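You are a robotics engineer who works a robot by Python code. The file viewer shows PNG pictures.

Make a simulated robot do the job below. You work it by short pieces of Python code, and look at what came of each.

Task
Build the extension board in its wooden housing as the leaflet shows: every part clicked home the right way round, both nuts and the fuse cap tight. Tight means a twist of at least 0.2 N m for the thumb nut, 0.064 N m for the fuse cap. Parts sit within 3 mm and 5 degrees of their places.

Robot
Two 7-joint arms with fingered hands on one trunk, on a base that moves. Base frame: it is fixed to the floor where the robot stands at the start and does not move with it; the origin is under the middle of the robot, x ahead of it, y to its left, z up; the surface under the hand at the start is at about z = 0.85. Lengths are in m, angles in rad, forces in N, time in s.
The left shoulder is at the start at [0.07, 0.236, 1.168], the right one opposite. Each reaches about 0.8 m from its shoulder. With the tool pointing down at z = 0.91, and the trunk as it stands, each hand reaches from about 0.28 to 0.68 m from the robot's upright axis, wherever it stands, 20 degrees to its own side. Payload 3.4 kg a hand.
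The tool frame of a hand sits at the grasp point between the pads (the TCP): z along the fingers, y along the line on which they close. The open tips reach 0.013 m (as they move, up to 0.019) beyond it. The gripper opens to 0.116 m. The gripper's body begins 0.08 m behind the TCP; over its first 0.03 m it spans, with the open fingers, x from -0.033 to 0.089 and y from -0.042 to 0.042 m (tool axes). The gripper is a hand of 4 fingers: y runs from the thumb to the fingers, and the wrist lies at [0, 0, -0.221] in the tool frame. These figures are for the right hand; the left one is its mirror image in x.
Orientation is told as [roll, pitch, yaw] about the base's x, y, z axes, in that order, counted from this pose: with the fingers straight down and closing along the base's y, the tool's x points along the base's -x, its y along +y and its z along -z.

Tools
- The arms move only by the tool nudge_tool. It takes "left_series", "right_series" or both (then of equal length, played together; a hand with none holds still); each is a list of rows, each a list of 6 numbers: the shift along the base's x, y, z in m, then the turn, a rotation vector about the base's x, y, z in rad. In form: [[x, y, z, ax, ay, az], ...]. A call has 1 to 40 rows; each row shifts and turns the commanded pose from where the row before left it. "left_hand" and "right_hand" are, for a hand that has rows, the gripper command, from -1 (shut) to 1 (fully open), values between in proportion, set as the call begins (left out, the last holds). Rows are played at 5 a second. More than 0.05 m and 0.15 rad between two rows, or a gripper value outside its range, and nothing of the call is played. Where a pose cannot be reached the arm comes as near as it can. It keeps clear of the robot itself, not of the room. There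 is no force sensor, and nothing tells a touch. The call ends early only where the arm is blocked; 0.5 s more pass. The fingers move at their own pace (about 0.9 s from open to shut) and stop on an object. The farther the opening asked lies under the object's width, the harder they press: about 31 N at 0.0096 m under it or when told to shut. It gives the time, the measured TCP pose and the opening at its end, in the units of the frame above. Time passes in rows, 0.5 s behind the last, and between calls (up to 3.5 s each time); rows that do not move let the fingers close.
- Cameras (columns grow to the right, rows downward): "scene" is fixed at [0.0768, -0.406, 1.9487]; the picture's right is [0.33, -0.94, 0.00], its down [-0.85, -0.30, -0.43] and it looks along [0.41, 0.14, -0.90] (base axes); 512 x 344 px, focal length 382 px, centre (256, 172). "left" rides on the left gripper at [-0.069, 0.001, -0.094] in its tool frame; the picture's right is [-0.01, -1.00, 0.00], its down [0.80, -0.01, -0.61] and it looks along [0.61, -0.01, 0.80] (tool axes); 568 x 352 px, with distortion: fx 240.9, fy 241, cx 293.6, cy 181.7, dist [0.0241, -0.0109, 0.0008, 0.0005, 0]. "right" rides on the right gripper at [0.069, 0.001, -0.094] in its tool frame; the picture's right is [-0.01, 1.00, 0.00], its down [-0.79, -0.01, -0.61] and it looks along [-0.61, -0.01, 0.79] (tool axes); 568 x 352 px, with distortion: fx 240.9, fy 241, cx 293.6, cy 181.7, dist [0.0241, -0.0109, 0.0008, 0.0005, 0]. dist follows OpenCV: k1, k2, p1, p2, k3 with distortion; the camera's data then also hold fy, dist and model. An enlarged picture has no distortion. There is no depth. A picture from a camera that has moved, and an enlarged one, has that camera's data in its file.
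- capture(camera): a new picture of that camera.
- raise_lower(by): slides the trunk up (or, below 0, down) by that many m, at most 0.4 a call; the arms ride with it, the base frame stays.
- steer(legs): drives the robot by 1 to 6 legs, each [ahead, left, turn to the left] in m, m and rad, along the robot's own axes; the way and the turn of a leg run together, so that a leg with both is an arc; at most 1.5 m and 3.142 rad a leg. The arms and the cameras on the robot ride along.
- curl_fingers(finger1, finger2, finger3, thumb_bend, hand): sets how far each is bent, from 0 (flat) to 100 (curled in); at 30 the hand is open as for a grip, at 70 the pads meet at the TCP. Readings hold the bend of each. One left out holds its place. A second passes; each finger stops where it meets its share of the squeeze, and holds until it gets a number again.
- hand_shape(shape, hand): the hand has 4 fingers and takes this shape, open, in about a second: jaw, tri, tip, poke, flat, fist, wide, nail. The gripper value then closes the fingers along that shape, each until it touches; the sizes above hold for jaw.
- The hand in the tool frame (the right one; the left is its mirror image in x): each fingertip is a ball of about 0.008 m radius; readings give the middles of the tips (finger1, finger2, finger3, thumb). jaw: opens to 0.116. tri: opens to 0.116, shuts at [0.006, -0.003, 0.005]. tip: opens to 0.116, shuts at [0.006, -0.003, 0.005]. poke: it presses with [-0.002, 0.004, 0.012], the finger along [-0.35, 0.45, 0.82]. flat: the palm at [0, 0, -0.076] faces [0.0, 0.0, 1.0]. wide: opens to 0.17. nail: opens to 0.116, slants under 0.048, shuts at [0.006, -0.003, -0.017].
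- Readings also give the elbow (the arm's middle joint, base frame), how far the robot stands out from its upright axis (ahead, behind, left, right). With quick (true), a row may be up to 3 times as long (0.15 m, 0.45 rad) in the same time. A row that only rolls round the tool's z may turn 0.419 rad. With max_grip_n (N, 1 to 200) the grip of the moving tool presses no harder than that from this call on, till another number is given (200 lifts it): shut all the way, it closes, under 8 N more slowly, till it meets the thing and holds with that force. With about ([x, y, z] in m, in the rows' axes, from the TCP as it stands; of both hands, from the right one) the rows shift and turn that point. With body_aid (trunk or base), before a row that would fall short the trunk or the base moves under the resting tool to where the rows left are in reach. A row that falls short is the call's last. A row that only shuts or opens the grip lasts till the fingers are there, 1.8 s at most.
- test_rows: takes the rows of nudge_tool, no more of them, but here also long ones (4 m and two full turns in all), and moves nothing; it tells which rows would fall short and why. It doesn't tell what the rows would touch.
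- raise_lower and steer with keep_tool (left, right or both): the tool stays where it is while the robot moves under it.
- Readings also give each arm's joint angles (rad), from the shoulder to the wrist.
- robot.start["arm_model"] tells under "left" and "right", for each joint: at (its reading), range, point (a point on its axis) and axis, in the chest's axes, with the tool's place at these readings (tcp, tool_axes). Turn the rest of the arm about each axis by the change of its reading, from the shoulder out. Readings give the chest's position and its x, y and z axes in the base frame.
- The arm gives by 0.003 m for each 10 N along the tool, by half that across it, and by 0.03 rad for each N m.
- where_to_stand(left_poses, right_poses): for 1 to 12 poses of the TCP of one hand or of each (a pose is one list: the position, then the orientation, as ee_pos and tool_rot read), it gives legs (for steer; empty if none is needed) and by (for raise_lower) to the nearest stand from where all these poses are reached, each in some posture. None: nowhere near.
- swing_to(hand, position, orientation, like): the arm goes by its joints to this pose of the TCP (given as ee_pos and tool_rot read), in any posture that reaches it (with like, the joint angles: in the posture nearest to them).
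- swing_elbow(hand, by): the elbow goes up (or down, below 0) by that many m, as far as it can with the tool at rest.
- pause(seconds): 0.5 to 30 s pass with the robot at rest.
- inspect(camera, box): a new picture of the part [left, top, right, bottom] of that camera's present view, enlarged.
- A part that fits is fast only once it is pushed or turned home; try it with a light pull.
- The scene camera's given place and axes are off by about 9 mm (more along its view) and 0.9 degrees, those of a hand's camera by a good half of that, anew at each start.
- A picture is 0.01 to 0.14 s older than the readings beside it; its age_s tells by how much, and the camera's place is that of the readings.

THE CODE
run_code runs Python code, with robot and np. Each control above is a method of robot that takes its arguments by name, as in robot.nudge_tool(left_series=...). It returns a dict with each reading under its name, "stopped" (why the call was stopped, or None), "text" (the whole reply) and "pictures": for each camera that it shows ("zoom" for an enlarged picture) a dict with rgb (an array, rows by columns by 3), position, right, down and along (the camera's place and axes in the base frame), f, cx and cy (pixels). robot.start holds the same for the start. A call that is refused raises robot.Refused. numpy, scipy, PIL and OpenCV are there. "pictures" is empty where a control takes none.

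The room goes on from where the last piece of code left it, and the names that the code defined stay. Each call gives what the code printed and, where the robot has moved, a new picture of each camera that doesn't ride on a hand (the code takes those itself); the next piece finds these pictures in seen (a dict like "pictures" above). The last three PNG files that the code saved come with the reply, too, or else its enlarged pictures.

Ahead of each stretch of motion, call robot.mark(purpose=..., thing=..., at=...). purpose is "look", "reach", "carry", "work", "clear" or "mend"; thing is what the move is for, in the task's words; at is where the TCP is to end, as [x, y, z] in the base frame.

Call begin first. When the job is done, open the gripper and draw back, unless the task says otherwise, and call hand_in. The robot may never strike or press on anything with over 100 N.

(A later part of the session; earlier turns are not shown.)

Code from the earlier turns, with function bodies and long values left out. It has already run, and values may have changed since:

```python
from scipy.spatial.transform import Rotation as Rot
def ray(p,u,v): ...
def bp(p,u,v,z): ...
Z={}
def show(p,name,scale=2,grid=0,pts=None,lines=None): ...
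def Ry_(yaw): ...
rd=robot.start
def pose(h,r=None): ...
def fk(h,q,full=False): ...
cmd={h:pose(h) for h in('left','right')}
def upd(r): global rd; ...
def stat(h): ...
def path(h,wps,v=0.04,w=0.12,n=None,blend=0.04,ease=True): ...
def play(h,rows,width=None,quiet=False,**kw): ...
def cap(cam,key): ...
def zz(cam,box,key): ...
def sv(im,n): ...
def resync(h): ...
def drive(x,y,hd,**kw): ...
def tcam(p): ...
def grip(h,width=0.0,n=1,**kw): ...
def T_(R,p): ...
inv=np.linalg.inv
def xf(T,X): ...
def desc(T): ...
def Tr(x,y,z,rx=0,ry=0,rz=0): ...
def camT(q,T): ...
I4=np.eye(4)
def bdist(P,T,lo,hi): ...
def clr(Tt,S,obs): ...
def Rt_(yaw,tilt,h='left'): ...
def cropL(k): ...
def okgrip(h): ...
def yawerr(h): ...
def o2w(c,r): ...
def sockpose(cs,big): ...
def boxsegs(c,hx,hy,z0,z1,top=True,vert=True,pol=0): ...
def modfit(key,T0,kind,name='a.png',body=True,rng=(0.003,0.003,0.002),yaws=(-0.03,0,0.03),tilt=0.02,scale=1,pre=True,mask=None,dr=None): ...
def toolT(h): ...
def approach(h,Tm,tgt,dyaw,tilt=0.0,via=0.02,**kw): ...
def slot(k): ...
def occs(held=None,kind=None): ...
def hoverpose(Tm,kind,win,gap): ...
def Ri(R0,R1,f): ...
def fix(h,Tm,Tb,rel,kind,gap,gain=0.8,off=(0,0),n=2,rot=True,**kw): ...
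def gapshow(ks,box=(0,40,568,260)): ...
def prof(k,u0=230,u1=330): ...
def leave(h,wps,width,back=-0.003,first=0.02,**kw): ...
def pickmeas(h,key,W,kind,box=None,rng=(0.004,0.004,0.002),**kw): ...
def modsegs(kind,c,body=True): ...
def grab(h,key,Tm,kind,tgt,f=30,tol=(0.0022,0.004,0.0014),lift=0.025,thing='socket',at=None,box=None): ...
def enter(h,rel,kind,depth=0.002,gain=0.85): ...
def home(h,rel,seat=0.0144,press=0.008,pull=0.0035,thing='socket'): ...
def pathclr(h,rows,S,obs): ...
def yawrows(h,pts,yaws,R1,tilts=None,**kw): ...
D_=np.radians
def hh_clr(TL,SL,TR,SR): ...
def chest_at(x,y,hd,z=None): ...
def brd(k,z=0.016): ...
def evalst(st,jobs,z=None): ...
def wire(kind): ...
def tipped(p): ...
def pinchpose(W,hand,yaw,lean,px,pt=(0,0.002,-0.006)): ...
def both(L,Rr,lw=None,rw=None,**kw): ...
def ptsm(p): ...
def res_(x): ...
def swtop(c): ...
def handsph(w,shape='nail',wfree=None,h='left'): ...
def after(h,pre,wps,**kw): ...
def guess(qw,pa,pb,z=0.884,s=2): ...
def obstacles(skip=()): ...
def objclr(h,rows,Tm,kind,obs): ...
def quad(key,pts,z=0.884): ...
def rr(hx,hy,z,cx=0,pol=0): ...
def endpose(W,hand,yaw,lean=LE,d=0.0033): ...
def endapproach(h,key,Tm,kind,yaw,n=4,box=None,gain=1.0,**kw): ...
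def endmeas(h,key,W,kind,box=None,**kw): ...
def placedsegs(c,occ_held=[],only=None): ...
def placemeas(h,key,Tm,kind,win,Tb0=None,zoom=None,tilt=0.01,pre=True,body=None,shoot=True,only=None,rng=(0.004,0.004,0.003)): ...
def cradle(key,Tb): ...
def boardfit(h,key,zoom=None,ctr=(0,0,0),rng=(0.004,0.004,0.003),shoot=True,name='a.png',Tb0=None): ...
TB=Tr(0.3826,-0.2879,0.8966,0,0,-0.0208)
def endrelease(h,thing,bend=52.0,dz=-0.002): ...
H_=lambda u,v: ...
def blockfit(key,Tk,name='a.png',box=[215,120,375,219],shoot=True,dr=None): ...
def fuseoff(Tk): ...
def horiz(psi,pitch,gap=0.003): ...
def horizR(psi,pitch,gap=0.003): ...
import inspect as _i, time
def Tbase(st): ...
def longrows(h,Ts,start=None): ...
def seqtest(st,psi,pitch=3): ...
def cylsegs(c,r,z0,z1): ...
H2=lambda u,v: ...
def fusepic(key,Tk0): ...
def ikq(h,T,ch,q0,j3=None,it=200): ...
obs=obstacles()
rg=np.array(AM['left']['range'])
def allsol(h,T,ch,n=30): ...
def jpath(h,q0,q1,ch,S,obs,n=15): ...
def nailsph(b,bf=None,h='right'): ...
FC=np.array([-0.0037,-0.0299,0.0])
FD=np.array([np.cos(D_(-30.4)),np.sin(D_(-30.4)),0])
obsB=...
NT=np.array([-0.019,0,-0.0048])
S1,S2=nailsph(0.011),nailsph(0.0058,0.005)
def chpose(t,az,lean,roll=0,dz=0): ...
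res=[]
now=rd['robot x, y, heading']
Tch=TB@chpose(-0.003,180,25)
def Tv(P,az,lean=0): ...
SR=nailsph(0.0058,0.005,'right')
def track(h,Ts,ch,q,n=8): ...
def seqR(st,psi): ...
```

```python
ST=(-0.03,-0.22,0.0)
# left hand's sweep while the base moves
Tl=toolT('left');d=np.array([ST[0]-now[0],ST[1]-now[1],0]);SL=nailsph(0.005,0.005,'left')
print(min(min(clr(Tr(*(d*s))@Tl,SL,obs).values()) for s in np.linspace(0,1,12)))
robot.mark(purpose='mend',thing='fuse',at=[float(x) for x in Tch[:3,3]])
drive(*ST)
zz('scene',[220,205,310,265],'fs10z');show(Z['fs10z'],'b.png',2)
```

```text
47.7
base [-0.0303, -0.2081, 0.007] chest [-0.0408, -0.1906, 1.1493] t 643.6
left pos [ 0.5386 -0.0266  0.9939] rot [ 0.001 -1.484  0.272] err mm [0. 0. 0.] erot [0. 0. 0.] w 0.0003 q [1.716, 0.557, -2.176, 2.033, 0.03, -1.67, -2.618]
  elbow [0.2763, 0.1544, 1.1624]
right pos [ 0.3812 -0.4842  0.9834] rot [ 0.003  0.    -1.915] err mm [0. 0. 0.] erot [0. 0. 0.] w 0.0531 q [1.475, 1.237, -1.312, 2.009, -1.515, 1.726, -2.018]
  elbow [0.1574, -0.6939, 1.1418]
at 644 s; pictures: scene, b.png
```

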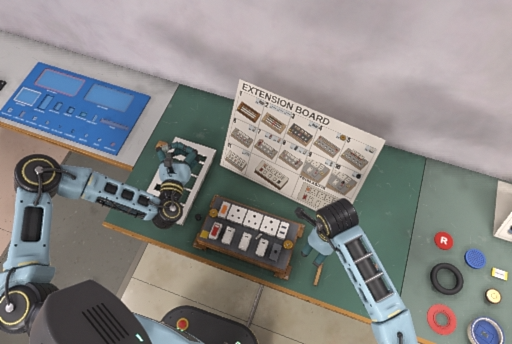

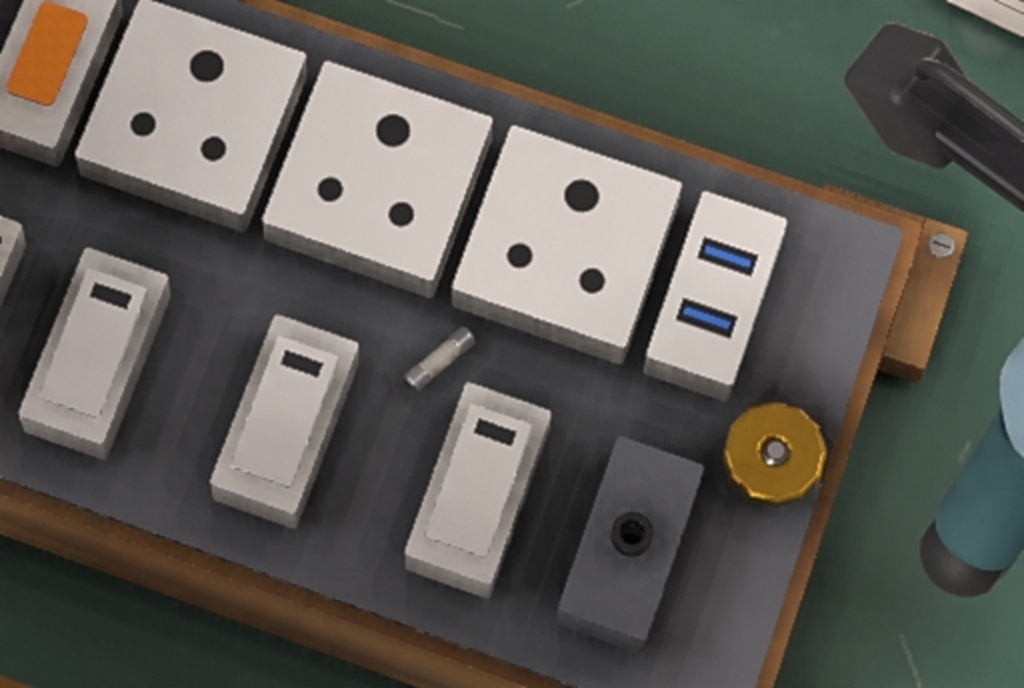

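```python
print(rd['chest axes'])
Th=Tr(0,0,0.028)@Tch
robot.mark(purpose='mend',thing='fuse',at=[float(x) for x in Tch[:3,3]])
upd(robot.hand_shape(shape='nail',hand='right'));print(rd['chest position'],rd['chest axes']);resync('right');resync('left')
Ta=Tv((0.378,-0.43,0.985),-40);Tb_=Tv((0.376,-0.35,0.975),-130,8)
rows=path('right',[(Ta[:3,3],Ta[:3,:3]),(Tb_[:3,3],Tb_[:3,:3]),(Th[:3,3],Th[:3,:3])],v=0.03,w=0.24)
print(len(rows),np.abs(np.array(rows)[:,3:]).max(),np.array(rows)[:,5].sum(),pathclr('right',rows,nailsph(0.011),obs),pathclr('right',rows[:8],handsph(0.116,'nail',h='right'),obs))
print(robot.test_rows(right_series=rows)['text'].split('\n')[0])
```

```text
[[0.9999, 0.0078, 0.0067], [-0.0077, 0.9998, -0.0168], [-0.0068, 0.0167, 0.9998]]
[-0.0416, -0.1917, 1.1487] [[0.9999, 0.0078, 0.0068], [-0.0077, 0.9998, -0.0165], [-0.0069, 0.0164, 0.9998]]
21 0.22998244883778043 -4.379400281868048 {'b2': 18.0, 'b3': 18.0, 's3': 15.3, 's3_top': 14.6, 's2': 17.4, 's2_top': 18.0} {}
every row is in reach
at 645 s; pictures: scene
```

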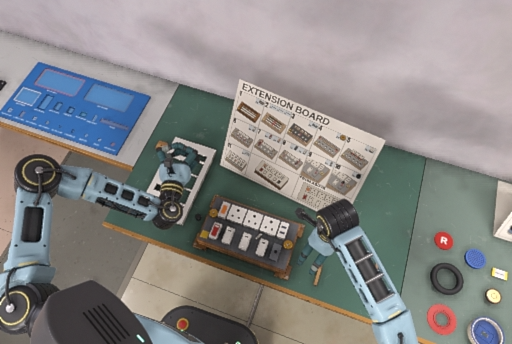

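```python
play('right',rows,width=0.006,quick=True,max_grip_n=5)
print(rd['chest position'],rd['chest axes'],rd['right_fingertips']);stat('left')
p=cap('right','ch0');show(p,'a.png',2)
```

```text
right pos [ 0.3586 -0.3159  0.9301] rot [ 0.     0.434 -0.022] err mm [ 2.1 -0.2  0.1] erot [-0.    -0.002 -0.001] w 0.0062 q [1.477, 0.628, -1.538, 1.644, -1.255, 1.759, 2.646]
[-0.0413, -0.1903, 1.1532] [[1.0, 0.0078, 0.0061], [-0.0077, 0.9998, -0.0174], [-0.0062, 0.0174, 0.9998]] [[0.0189, 0.0113, -0.0175], [-0.0191, 0.0125, -0.0179], [-0.0186, -0.0109, -0.0181], [0.0178, -0.0106, -0.0174]]
left pos [ 0.5384 -0.0272  0.9954] rot [-0.006 -1.483  0.28 ] err mm [0.1 0.  0. ] erot [0.    0.    0.001] w 0.0003 q [1.71, 0.55, -2.183, 2.032, 0.028, -1.677, -2.609]
at 650 s; pictures: scene, a.png
```

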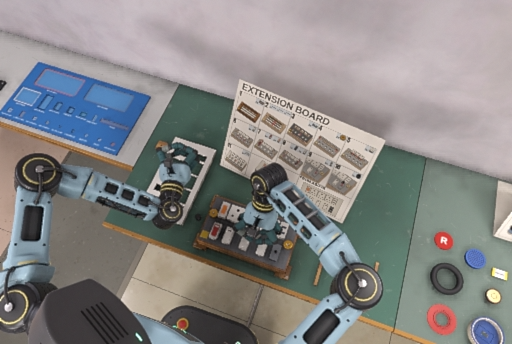

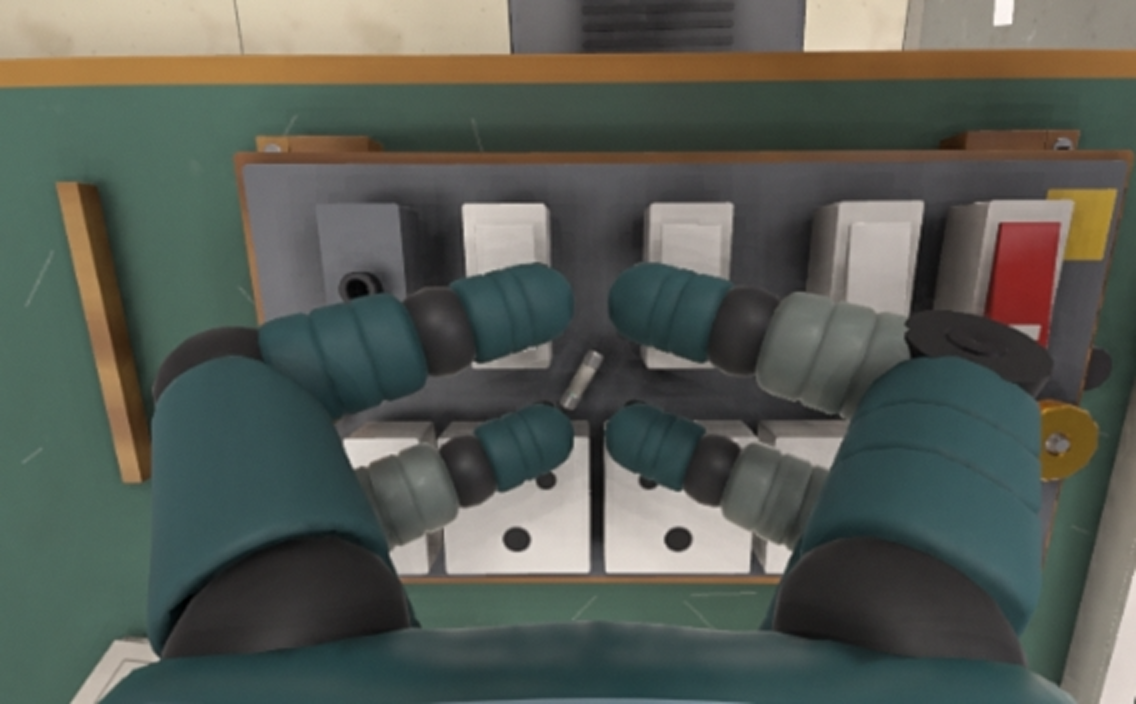

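```python
Tb1=boardfit('right','ch1',zoom=[130,60,460,290],ctr=(0,-0.03,0.01),rng=(0.006,0.006,0.004))
print('tool in board',desc(inv(Tb1)),' want',desc(Tr(0,0,0.028)@chpose(-0.003,180,25)))
zz('right',[244,160,340,219],'ch1z');show(Z['ch1z'],'b.png',2)
```

```text
  search 1.93 [ 0.  -1.6  0.8] 0
  fit n=427 med=0.046mm inl=1.00 dx=[-0.1 -0.1  0.  -3.5 -0.  -0.8]
  board [ 382.52 -289.67  897.33] rv [ -3.5   0.  -21.6]
tool in board [-22.95 -26.85  32.5 ] rv [    3.9 -2707.6    -3.5]  want [-25.54 -28.38  33.37] rv [   -0.  -2705.3    -0. ]
at 650 s; pictures: a.png, b.png
```

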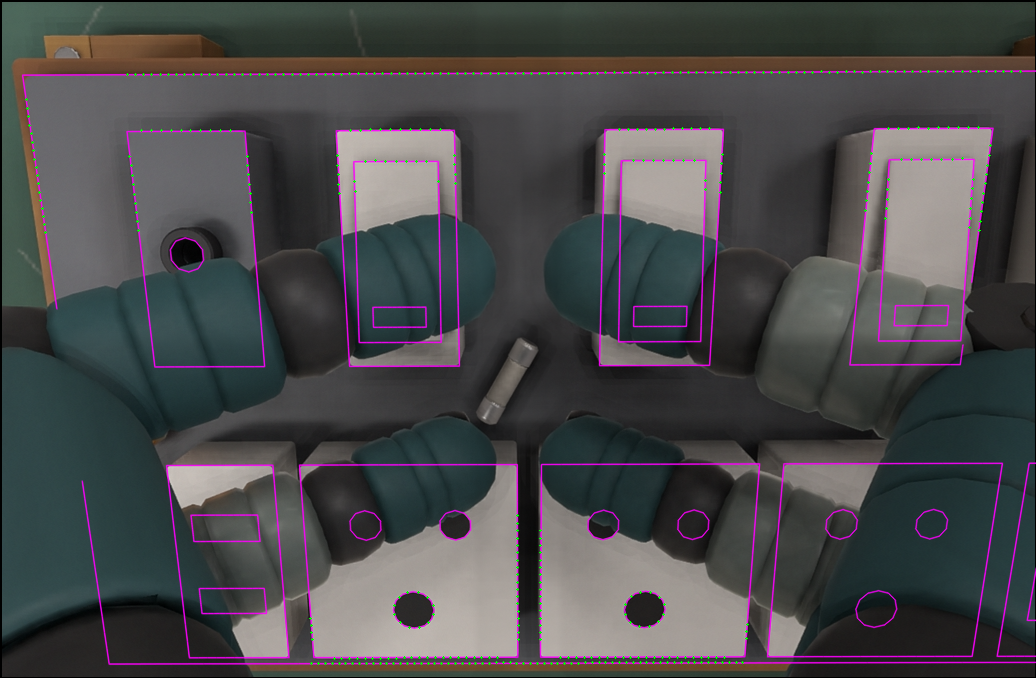

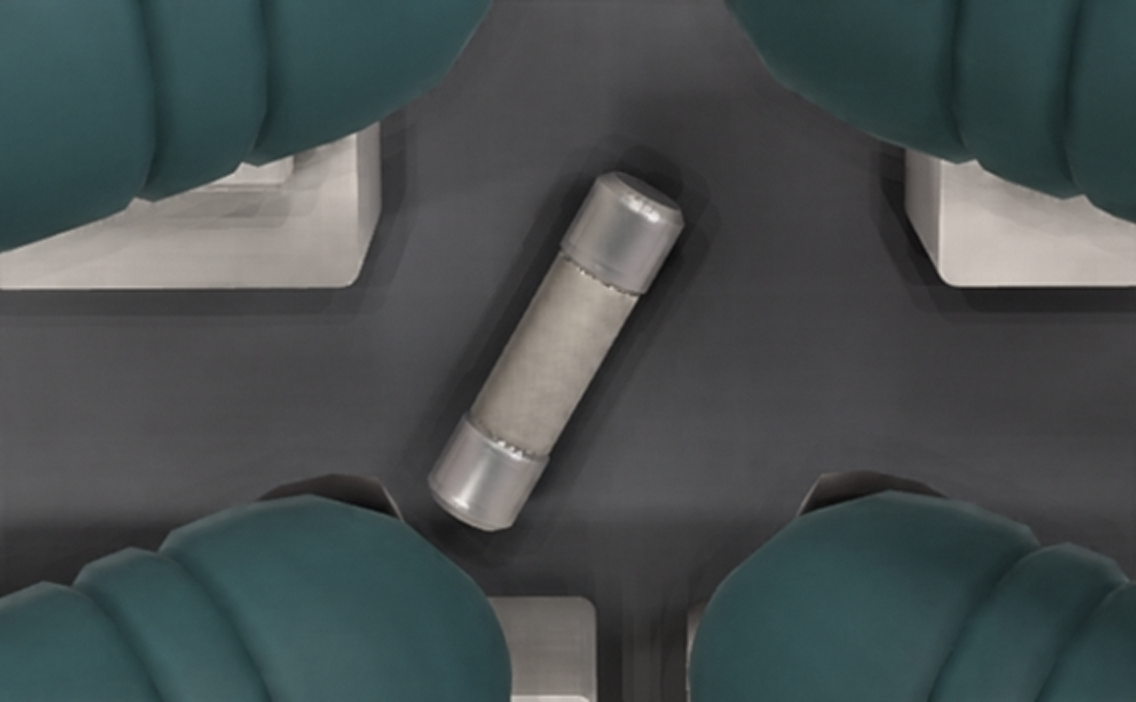

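```python
q=tcam(Z['ch1z']);qb=camT(q,Tb1)
fa=bp(qb,*H2(645,195),0.0026);fb=bp(qb,*H2(470,511),0.0026);print(fa*1000,fb*1000,np.linalg.norm(fb-fa),np.degrees(np.arctan2(*(fb-fa)[1::-1])))
for u,v in((511,680),(690,680),(378,478),(822,476),(335,475),(862,472)):
    o,d=ray(q,*H2(u,v));print(u,v,[np.round((o+d*(x-o[0])/d[0])*1000,1) for x in(-0.015,-0.019)])
FC=(fa+fb)/2*[1,1,0];FD=(fb-fa)/np.linalg.norm(fb-fa)
for t in(-0.004,-0.003,-0.002):
  for ln in(24,25,27):
    T=chpose(t,180,ln);print(t,ln,np.round(xf(T,NT)*1000,1),{k:v for k,v in clr(T,nailsph(0.0117),obsB).items() if v<4},{k:v for k,v in clr(T,nailsph(0.0058,0.005),obsB).items() if v<4})
```

```text
[-12.485 -24.839   2.6  ] [  4.8142 -34.2407   2.6   ] 0.01968896454340922 -28.522865232889735
511 680 [array([-15. ,  -4. , -19.4]), array([-19. ,  -4.2, -15.5])]
690 680 [array([-15. ,   3. , -19.4]), array([-19. ,   3.2, -15.5])]
378 478 [array([-15. ,  -9.9,  -7.4]), array([-19. , -10.4,  -2.9])]
822 476 [array([-15. ,   9. ,  -7.4]), array([-19. ,   9.4,  -2.9])]
335 475 [array([-15. , -11.8,  -7.2]), array([-19. , -12.4,  -2.7])]
862 472 [array([-15. ,  10.7,  -7.2]), array([-19. ,  11.2,  -2.7])]
-0.004 24 [ -7.3 -27.6   1.6] {'b2': 2.1, 'b3': 2.1, 's3': -0.1, 's3_top': 1.5, 's2': 0.6, 's2_top': 3.3} {'b2': 2.1, 'b3': 2.1, 's3': 0.7, 's3_top': 3.8, 's2': 1.4}
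-0.004 25 [ -7.3 -27.6   1.7] {'b2': 1.8, 'b3': 1.8, 's3': 0.1, 's3_top': 2.1, 's2': 0.8, 's2_top': 3.9} {'b2': 1.8, 'b3': 1.8, 's3': 0.9, 's2': 1.7}
-0.004 27 [ -7.3 -27.6   1.8] {'b2': 1.1, 'b3': 1.1, 's3': 0.5, 's3_top': 3.2, 's2': 1.2} {'b2': 1.1, 'b3': 1.1, 's3': 1.3, 's2': 2.2}
-0.003 24 [ -6.5 -28.1   1.6] {'b2': 1.3, 'b3': 1.3, 's3': 0.8, 's3_top': 1.4, 's2': 1.5, 's2_top': 3.5} {'b2': 1.3, 'b3': 1.3, 's3': 1.4, 's3_top': 3.6, 's2': 2.4}
-0.003 25 [ -6.5 -28.1   1.7] {'b2': 1.0, 'b3': 1.0, 's3': 1.0, 's3_top': 1.9, 's2': 1.7} {'b2': 1.0, 'b3': 1.0, 's3': 1.7, 's2': 2.6}
-0.003 27 [ -6.5 -28.1   1.8] {'b2': 0.3, 'b3': 0.3, 's3': 1.1, 's3_top': 3.1, 's2': 2.1, 'b4': 3.7} {'b2': 0.3, 'b3': 0.3, 's3': 2.1, 's2': 3.1}
-0.002 24 [ -5.6 -28.6   1.6] {'b2': 0.5, 'b3': 0.5, 's3': 0.9, 's3_top': 1.3, 's2': 2.5, 's2_top': 3.6} {'b2': 0.5, 'b3': 0.5, 's3': 2.2, 's3_top': 3.5, 's2': 3.4}
-0.002 25 [ -5.6 -28.6   1.7] {'b2': 0.2, 'b3': 0.2, 's3': 1.2, 's3_top': 1.9, 's2': 2.7, 'b4': 3.8} {'b2': 0.2, 'b3': 0.2, 's3': 2.4, 's2': 3.6}
-0.002 27 [ -5.6 -28.6   1.8] {'b2': -0.4, 'b3': -0.4, 's3': 1.3, 's3_top': 3.0, 's2': 3.1, 'b4': 3.3} {'b2': -0.4, 'b3': -0.4, 's3': 2.8}
at 650 s; pictures: none, as the robot has not moved
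```

```python
NT=np.array([-0.019,-0.0005,-0.0058])
def toward(h,Tnow,Tdes,n=3,gain=1.0):
    """rows that take the tool from Tnow to Tdes, both given in one measured frame"""
    Tt=toolT(h);W=Tt@inv(Tnow);G=W@Tdes;d=(G[:3,3]-Tt[:3,3])*gain;rv=Rot.from_matrix(G[:3,:3]@Tt[:3,:3].T).as_rotvec()
    w=np.array([1.]) if n==1 else np.sin(np.pi*(np.arange(n)+.7)/(n+.4));w/=w.sum()
    return [[float(x) for x in np.r_[d*f,rv*f]] for f in w]
TD=lambda dz:chpose(-0.0036,180,26.5,dz=dz)
rows=toward('right',inv(Tb1),TD(0.009),4);print(np.round(np.sum(rows,0),4))
W1=toolT('right')@Tb1
play('right',rows,width=0.003)
def chmeas(key,W):
    Tb=boardfit('right',key,zoom=[130,40,460,290],ctr=(0,-0.03,0.01),rng=(0.003,0.003,0.002),Tb0=inv(toolT('right'))@W)
    T=inv(Tb);f=np.array(rd['right_fingertips'])
    print('nail mid in board',np.round(xf(T,NT)*1000,1),'want',np.round(xf(TD(0),NT)*1000,1),'rot err',np.round(Rot.from_matrix(T[:3,:3]@TD(0)[:3,:3].T).as_rotvec(),3),f.tolist())
    zz('right',[244,160,340,240],key+'z');show(Z[key+'z'],'b.png',2);return Tb
Tb2=chmeas('ch2',W1)
```

```text
[-0.0037 -0.0005 -0.0184 -0.0025  0.0286 -0.0022]
right pos [ 0.3546 -0.3178  0.9109] rot [-0.007  0.46  -0.023] err mm [ 1.8 -1.6 -0.6] erot [-0.003 -0.005  0.003] w 0.0033 q [1.443, 0.625, -1.559, 1.628, -1.267, 1.742, 2.627]
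  search 1.88 [-1.   0.2  0.4] 0
  fit n=272 med=0.033mm inl=0.98 dx=[ 0.1 -0.1  0.  -0.5 -3.5 -0.2]
  board [ 381.71 -289.52  897.76] rv [ -4.1  -3.5 -21.9]
nail mid in board [ -7.  -29.8   9.8] want [ -7.  -27.8   1.8] rot err [-0.001  0.001  0.003] [[0.0191, 0.0096, -0.0177], [-0.0189, 0.0103, -0.0181], [-0.0187, -0.0085, -0.0184], [0.018, -0.0097, -0.0171]]
at 651 s; pictures: scene, a.png, b.png
```

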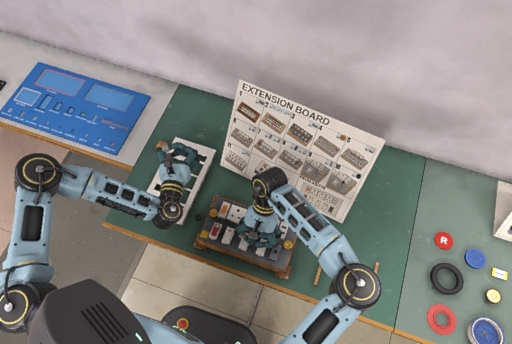

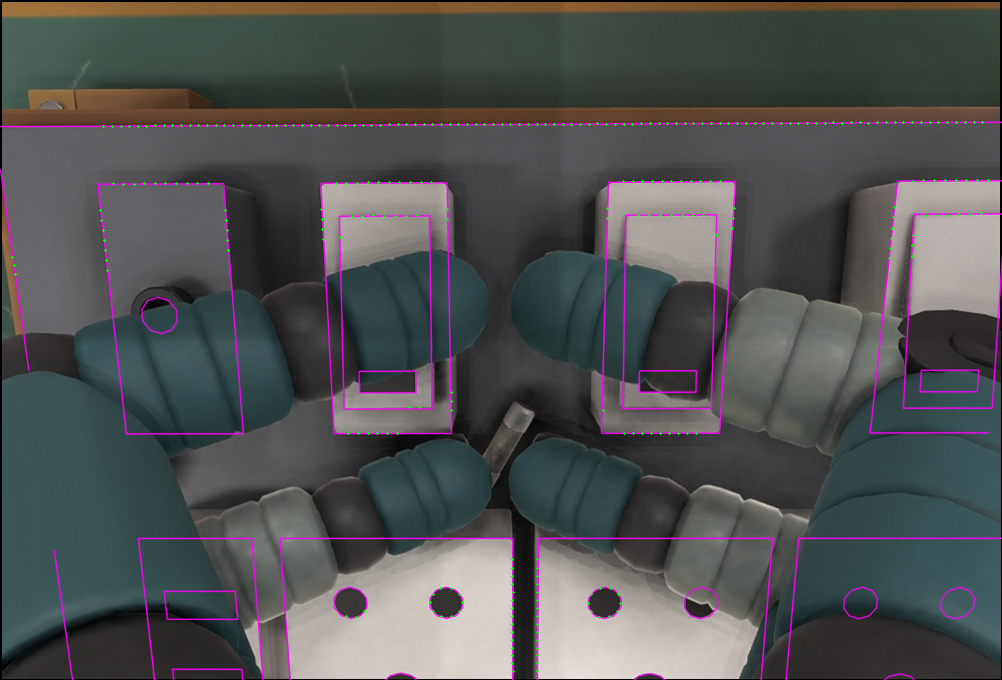

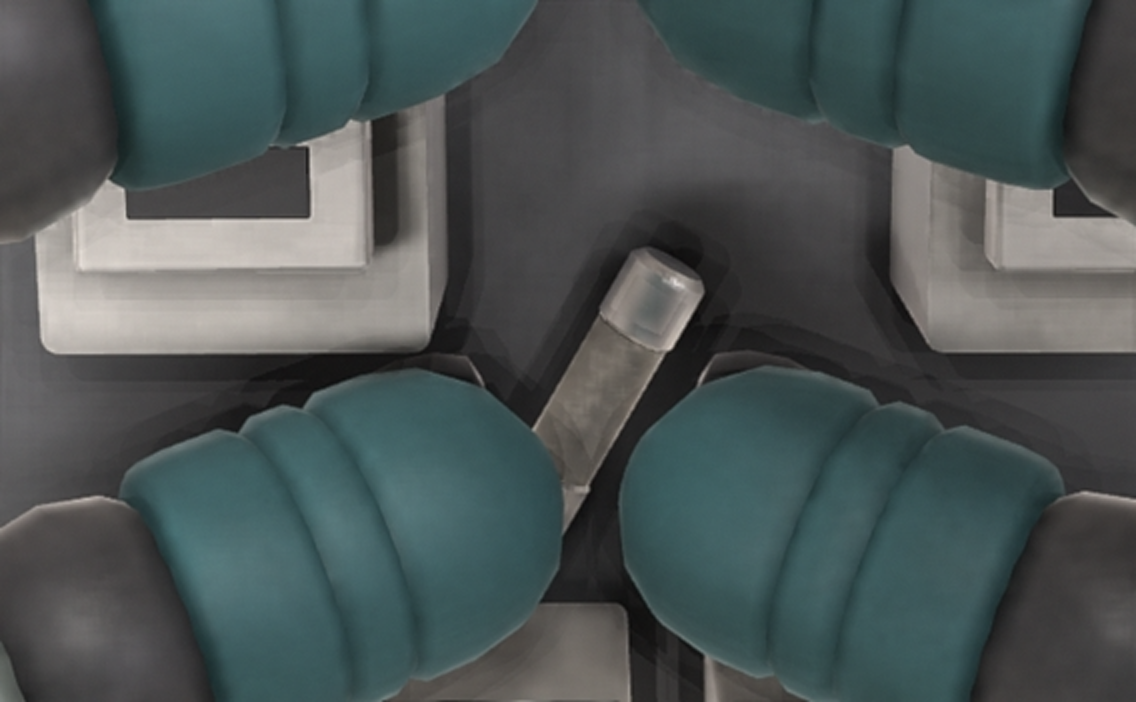

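```python
W2=toolT('right')@Tb2
play('right',[[0,0.0015,-0.002,0,0,0],[0,0.0005,-0.003,0,0,0],[0,0,-0.0027,0,0,0]])
Tb3=chmeas('ch3',W2)
```

```text
right pos [ 0.3557 -0.3166  0.9023] rot [-0.007  0.46  -0.023] err mm [ 2.9 -2.4 -1.5] erot [-0.003 -0.005  0.003] w 0.0033 q [1.431, 0.614, -1.566, 1.62, -1.278, 1.728, 2.623]
  search 1.86 [ 0.6  0.2 -0.8] 0
  fit n=267 med=0.033mm inl=0.99 dx=[-0.2  0.1 -0.2  0.9  1.6 -0.2]
  board [ 382.1  -289.21  896.75] rv [ -3.2  -2.1 -22. ]
nail mid in board [ -6.8 -27.1   2.2] want [ -7.  -27.8   1.8] rot err [-0.001  0.001  0.002] [[0.0191, 0.0096, -0.0177], [-0.0189, 0.0103, -0.0181], [-0.0187, -0.0085, -0.0184], [0.018, -0.0097, -0.0171]]
at 653 s; pictures: scene, a.png, b.png
```

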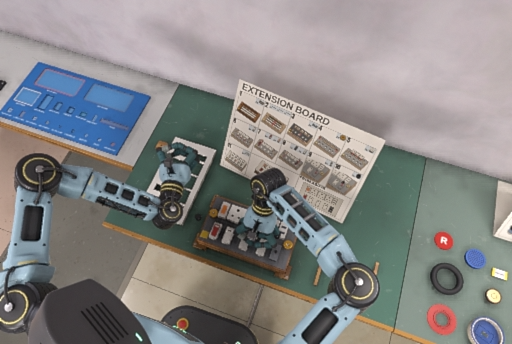

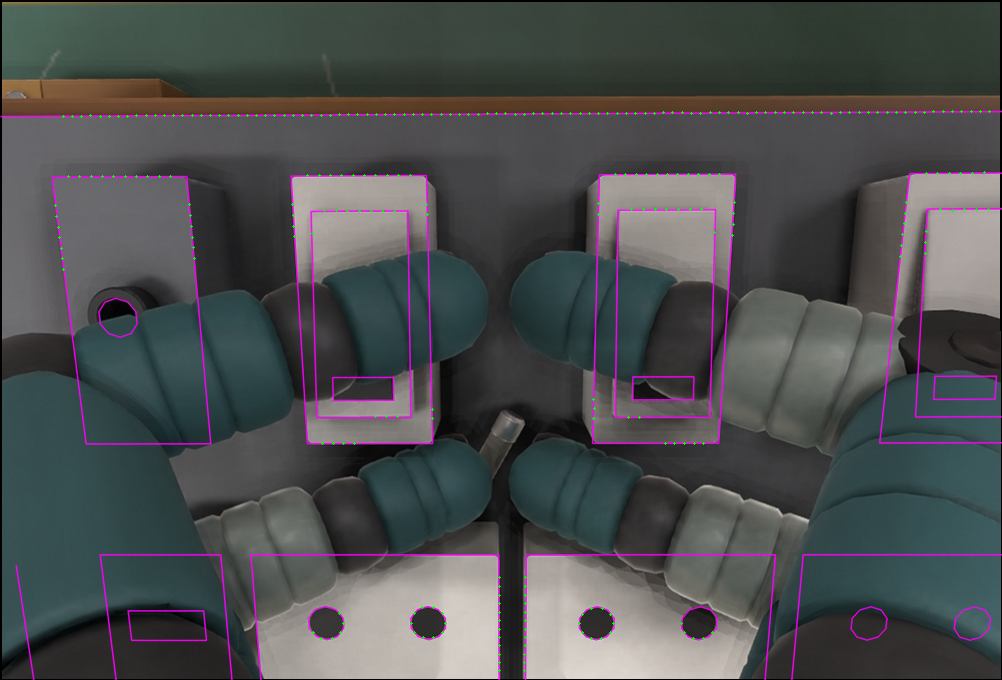

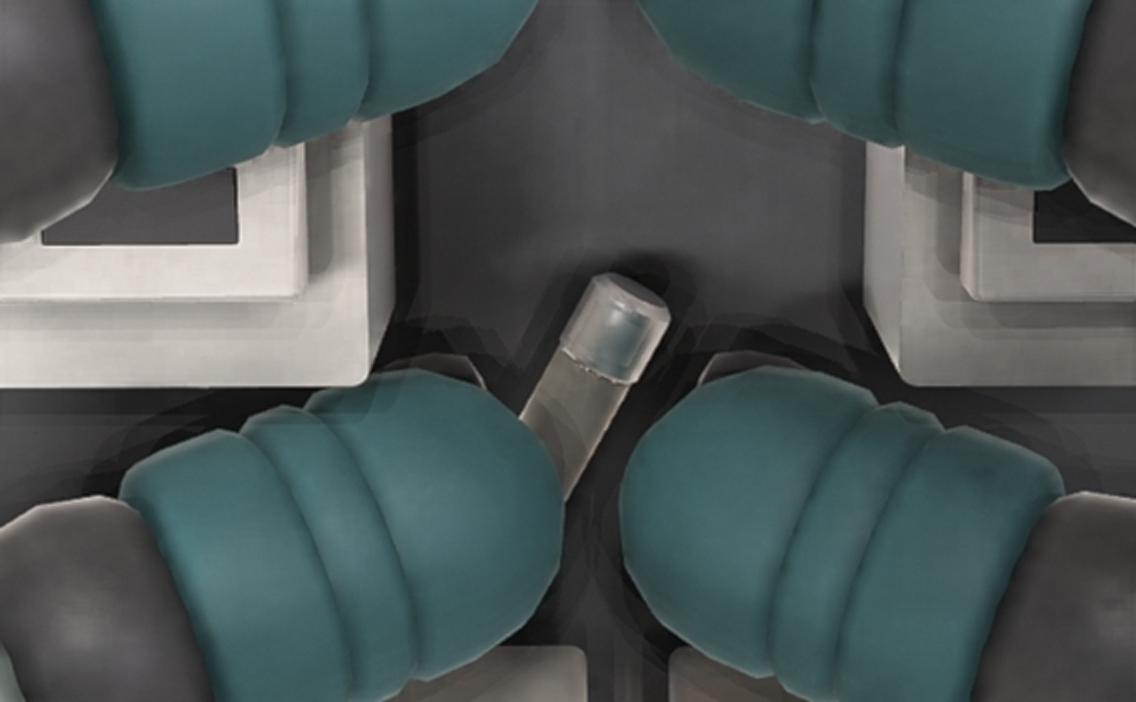

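```python
W3=toolT('right')@Tb3
play('right',[[0,-0.0003,-0.0013,0,0,0]])
Tb4=chmeas('ch4',W3)
```

```text
right pos [ 0.3553 -0.3158  0.9008] rot [-0.007  0.46  -0.023] err mm [ 2.5 -1.3 -1.7] erot [-0.003 -0.005  0.003] w 0.0033 q [1.429, 0.613, -1.567, 1.618, -1.279, 1.726, 2.623]
  search 1.89 [ 0.6 -0.2  0.4] 0
  fit n=264 med=0.036mm inl=0.98 dx=[-0.  -0.1  0.1 -1.3 -2.3  1.3]
  board [ 382.59 -289.57  897.25] rv [ -4.6  -4.4 -20.7]
nail mid in board [ -6.8 -26.7   0.9] want [ -7.  -27.8   1.8] rot err [-0.     0.001  0.002] [[0.0191, 0.0096, -0.0177], [-0.0189, 0.0103, -0.0181], [-0.0187, -0.0085, -0.0184], [0.018, -0.0097, -0.0171]]
at 655 s; pictures: scene, a.png, b.png
```

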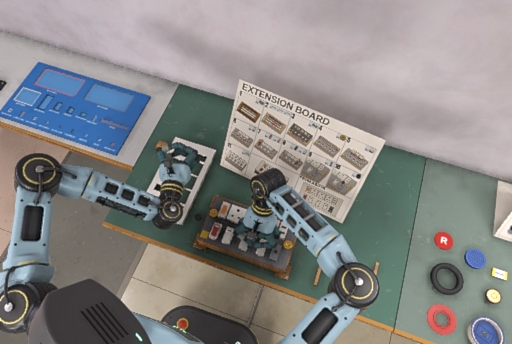

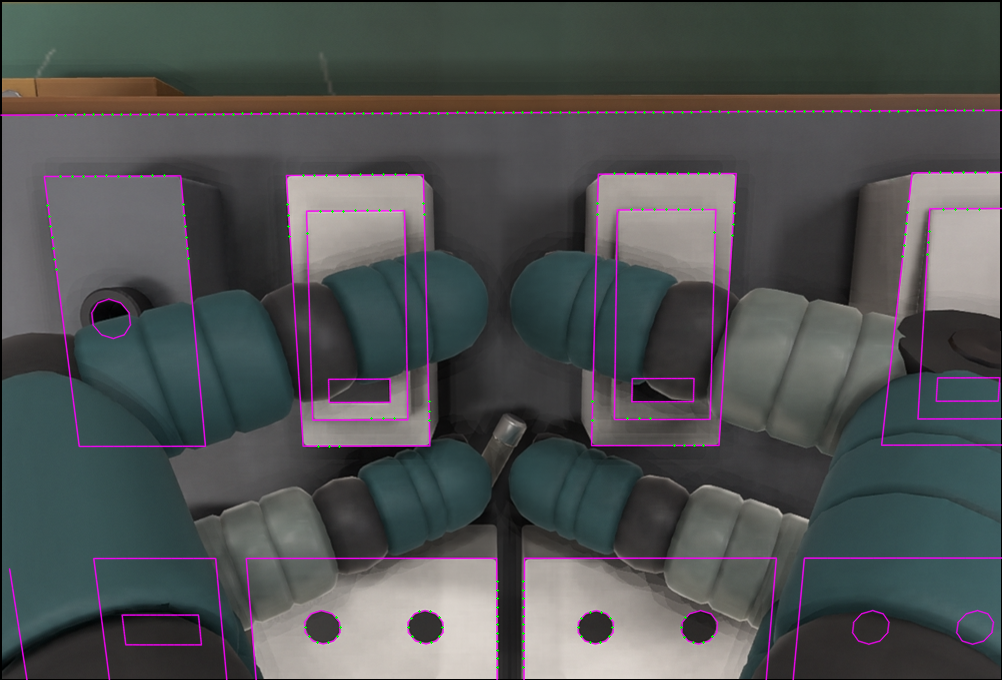

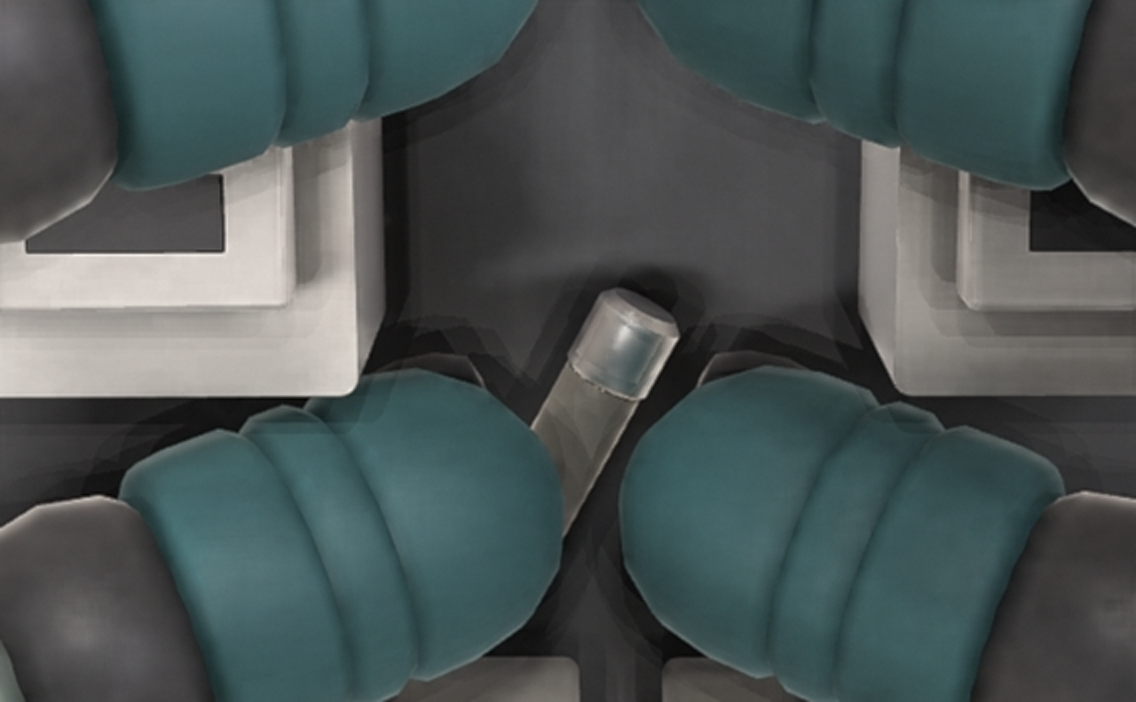

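```python
W4=toolT('right')@Tb4
play('right',[[0,0,-0.0008,0,0,0]])
Tb5=chmeas('ch5',W4)
a=Z['ch4z']['rgb'].astype(int);b=Z['ch5z']['rgb'].astype(int)
sv(np.clip(128+(b-a)*3,0,255).astype(np.uint8),'c.png')
```

```text
right pos [ 0.3552 -0.3152  0.9005] rot [-0.007  0.46  -0.023] err mm [ 2.4 -0.7 -1.2] erot [-0.003 -0.005  0.003] w 0.0033 q [1.428, 0.613, -1.567, 1.618, -1.281, 1.724, 2.621]
  search 1.87 [-0.6 -0.2  0. ] 0
  fit n=264 med=0.036mm inl=0.97 dx=[0.  0.1 0.  0.7 0.8 0.7]
  board [ 381.99 -289.63  897.31] rv [ -3.8  -3.6 -20. ]
nail mid in board [ -6.6 -27.2   0.1] want [ -7.  -27.8   1.8] rot err [-0.     0.001  0.002] [[0.0191, 0.0096, -0.0177], [-0.0189, 0.0103, -0.0181], [-0.0187, -0.0085, -0.0184], [0.018, -0.0097, -0.0171]]
at 655 s; pictures: scene, a.png, b.png, c.png
```

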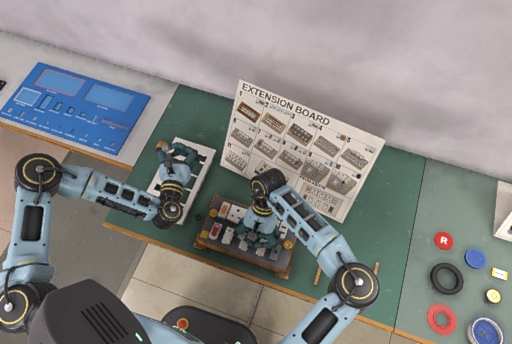

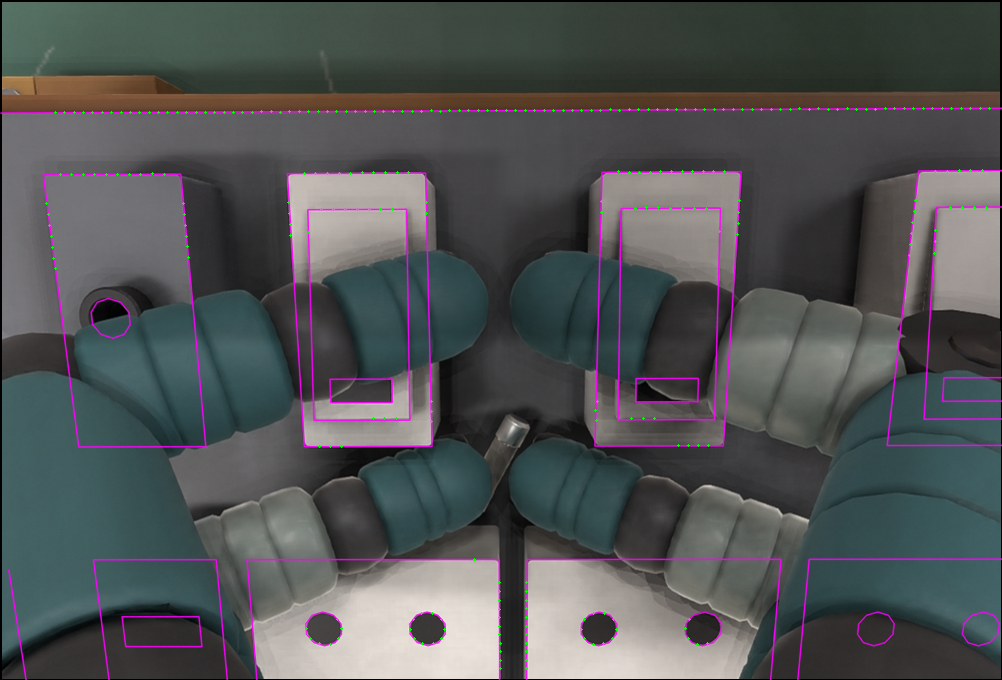

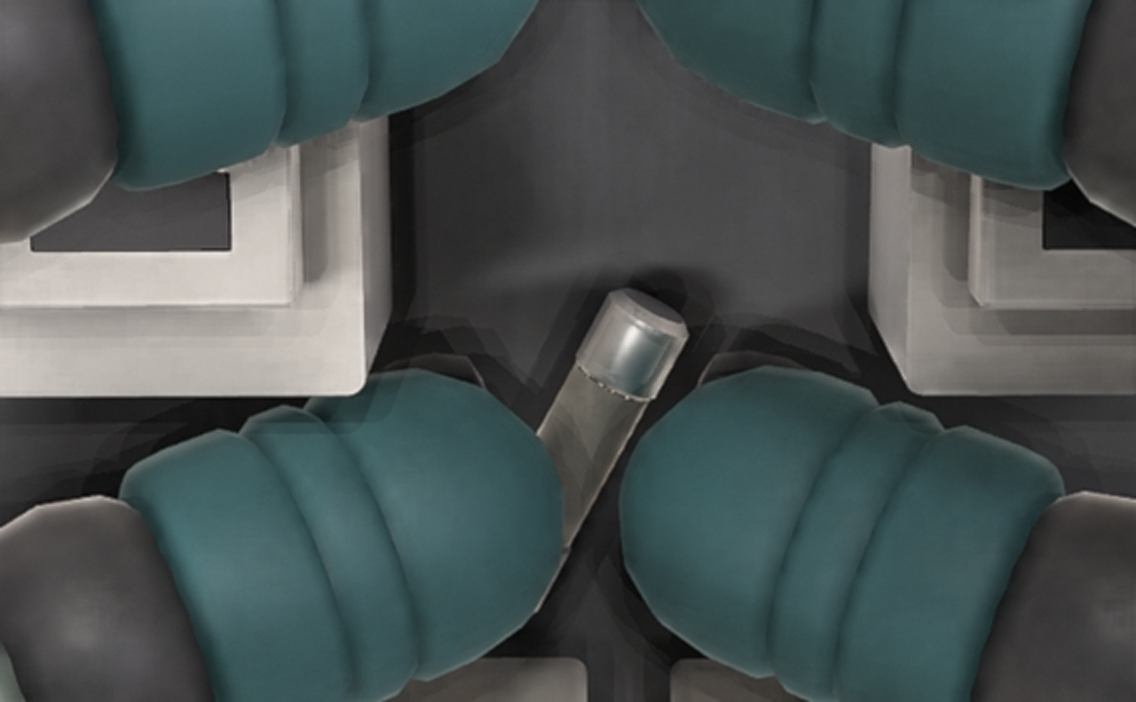

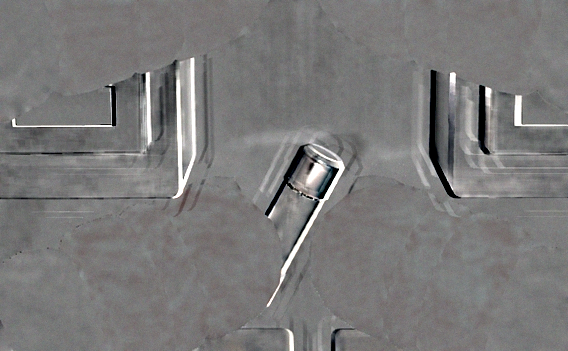

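```python
W5=toolT('right')@Tb5
grip('right',0.0,max_grip_n=5);print(rd['right_fingertips'],rd['right_bend'])
zz('right',[244,160,340,240],'ch6z');show(Z['ch6z'],'b.png',2)
```

```text
right pos [ 0.3553 -0.3153  0.9003] rot [-0.007  0.46  -0.023] err mm [ 2.5 -0.8 -1.4] erot [-0.003 -0.005  0.003] w 0.0 q [1.428, 0.613, -1.567, 1.618, -1.283, 1.724, 2.62]
[[0.0188, 0.0055, -0.0184], [-0.0187, 0.0061, -0.0177], [-0.0194, -0.0058, -0.0182], [0.0192, -0.0056, -0.0176]] [76.0, 77.0, 76.0, 55.0]
at 656 s; pictures: scene, b.png
```

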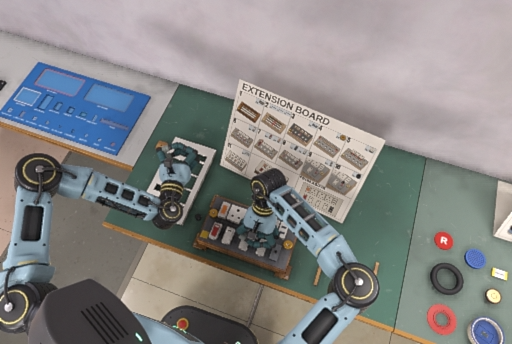

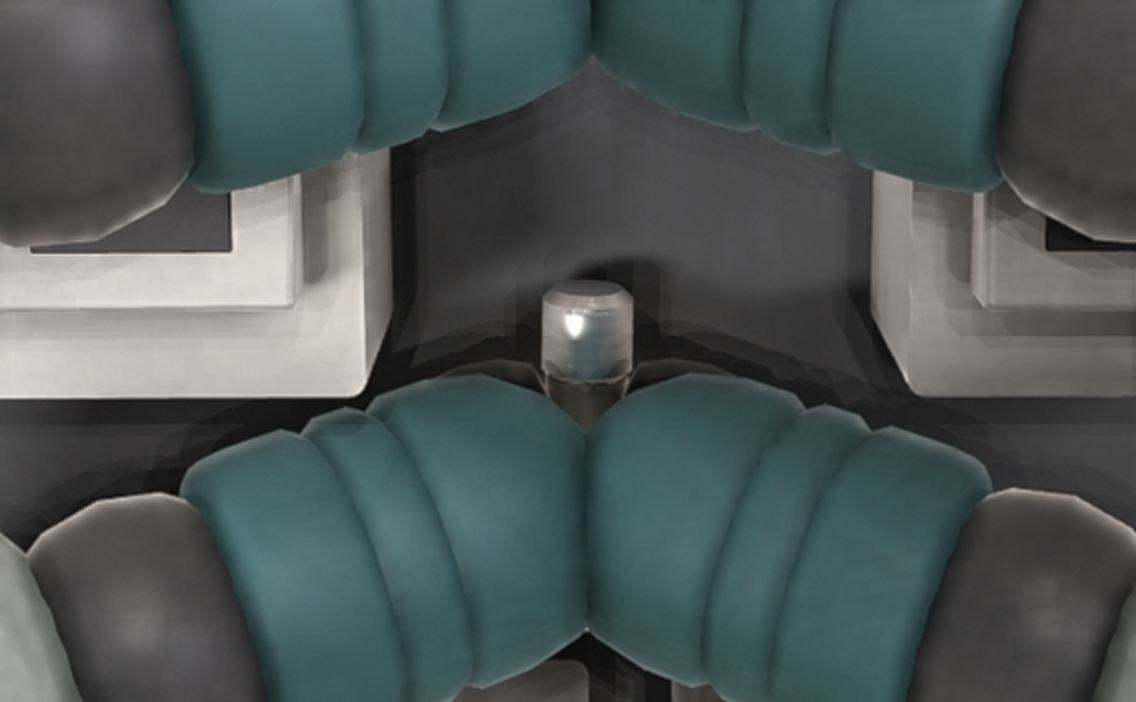

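```python
qb=camT(tcam(Z['ch6z']),Tb5);e0=bp(qb,*H2(587,290),0.0026);print('near end board',e0*1000,'tool',xf(Tb5,e0)*1000)
P=pose('right')[0];robot.mark(purpose='mend',thing='fuse',at=[float(P[0]),float(P[1]),float(P[2]+0.026)])
play('right',[[0,0,z,0,0,0] for z in(0.003,0.007,0.008,0.005,0.003)]);print(rd['right_fingertips'],rd['right_bend'])
zz('right',[244,160,340,240],'ch7z');show(Z['ch7z'],'b.png',2)
```

```text
near end board [-13.0031 -27.426    2.6   ] tool [-12.183   -0.7479  -5.2088]
right pos [ 0.3549 -0.3149  0.9258] rot [-0.007  0.46  -0.023] err mm [ 2.1 -0.4 -1.9] erot [-0.003 -0.005  0.003] w 0.0 q [1.464, 0.618, -1.541, 1.632, -1.244, 1.766, 2.644]
[[0.0188, 0.0055, -0.0184], [-0.0189, 0.0064, -0.0169], [-0.0189, -0.006, -0.0169], [0.0192, -0.0056, -0.0176]] [76.0, 76.0, 76.0, 55.0]
at 658 s; pictures: scene, b.png
```

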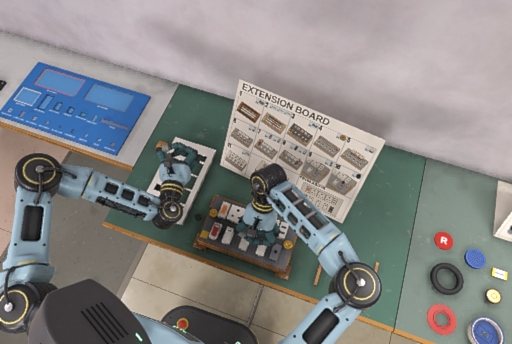

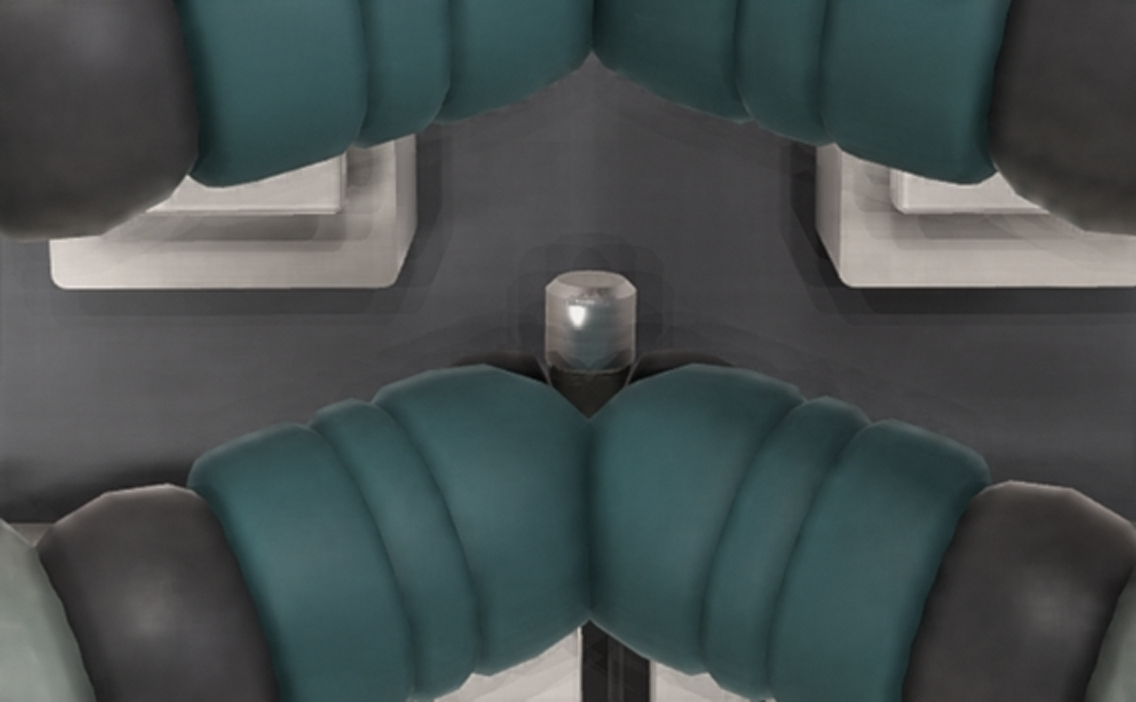

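```python
obs['bat1']=(I4,(0.30,-0.517,0.84),(0.432,-0.501,0.868));obs['bat2']=(I4,(0.30,-0.666,0.84),(0.432,-0.650,0.868))
for i,(x,y) in enumerate(((1,-1),(-1,-1))): obs['cr%d'%i]=(TB@Tr(x*0.07,y*0.125,0),(-0.018,-0.022,-0.05),(0.018,0.022,-0.034))
P,R=cmd['right'];Tt=Tv((0.405,-0.584,0.8525),180)
rows=path('right',[(P+[-0.002,-0.10,0.004],R),((0.39,-0.53,0.925),Tv((0,0,0),180,8)[:3,:3]),(Tt[:3,3]+[0,0,0.025],Tt[:3,:3]),(Tt[:3,3]+[0,0,0.012],Tt[:3,:3])],v=0.02,w=0.06,blend=0.03)
print(len(rows),pathclr('right',rows,nailsph(0.006),obs));print(robot.test_rows(right_series=rows)['text'].split('\n')[0])
robot.mark(purpose='mend',thing='fuse',at=[float(x) for x in Tt[:3,3]])
play('right',rows);print(rd['right_fingertips'],rd['chest position'])
zz('right',[244,160,340,240],'ch8z');show(Z['ch8z'],'b.png',2);p=cap('right','ch8');show(p,'a.png',2)
```

```text
18 {'b2': 19.4, 'b3': 19.2, 's3': 11.2, 's3_top': 10.3, 's2': 18.9, 's2_top': 18.5, 'b4': 20.3, 's4': 12.7, 's4_top': 19.0, 'nutR': 20.1, 'table': 21.3, 'bat2': 24.9}
every row is in reach
right pos [ 0.4075 -0.5853  0.8642] rot [0.    0.    0.001] err mm [ 2.5 -1.3 -0.3] erot [-0.     0.     0.001] w 0.0 q [1.445, 1.333, -1.632, 1.763, -1.618, 1.395, 2.007]
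[[0.0188, 0.0055, -0.0184], [-0.0187, 0.0049, -0.018], [-0.0183, -0.0064, -0.0177], [0.0192, -0.0056, -0.0176]] [-0.0415, -0.1918, 1.1438]
at 662 s; pictures: scene, b.png, a.png
```

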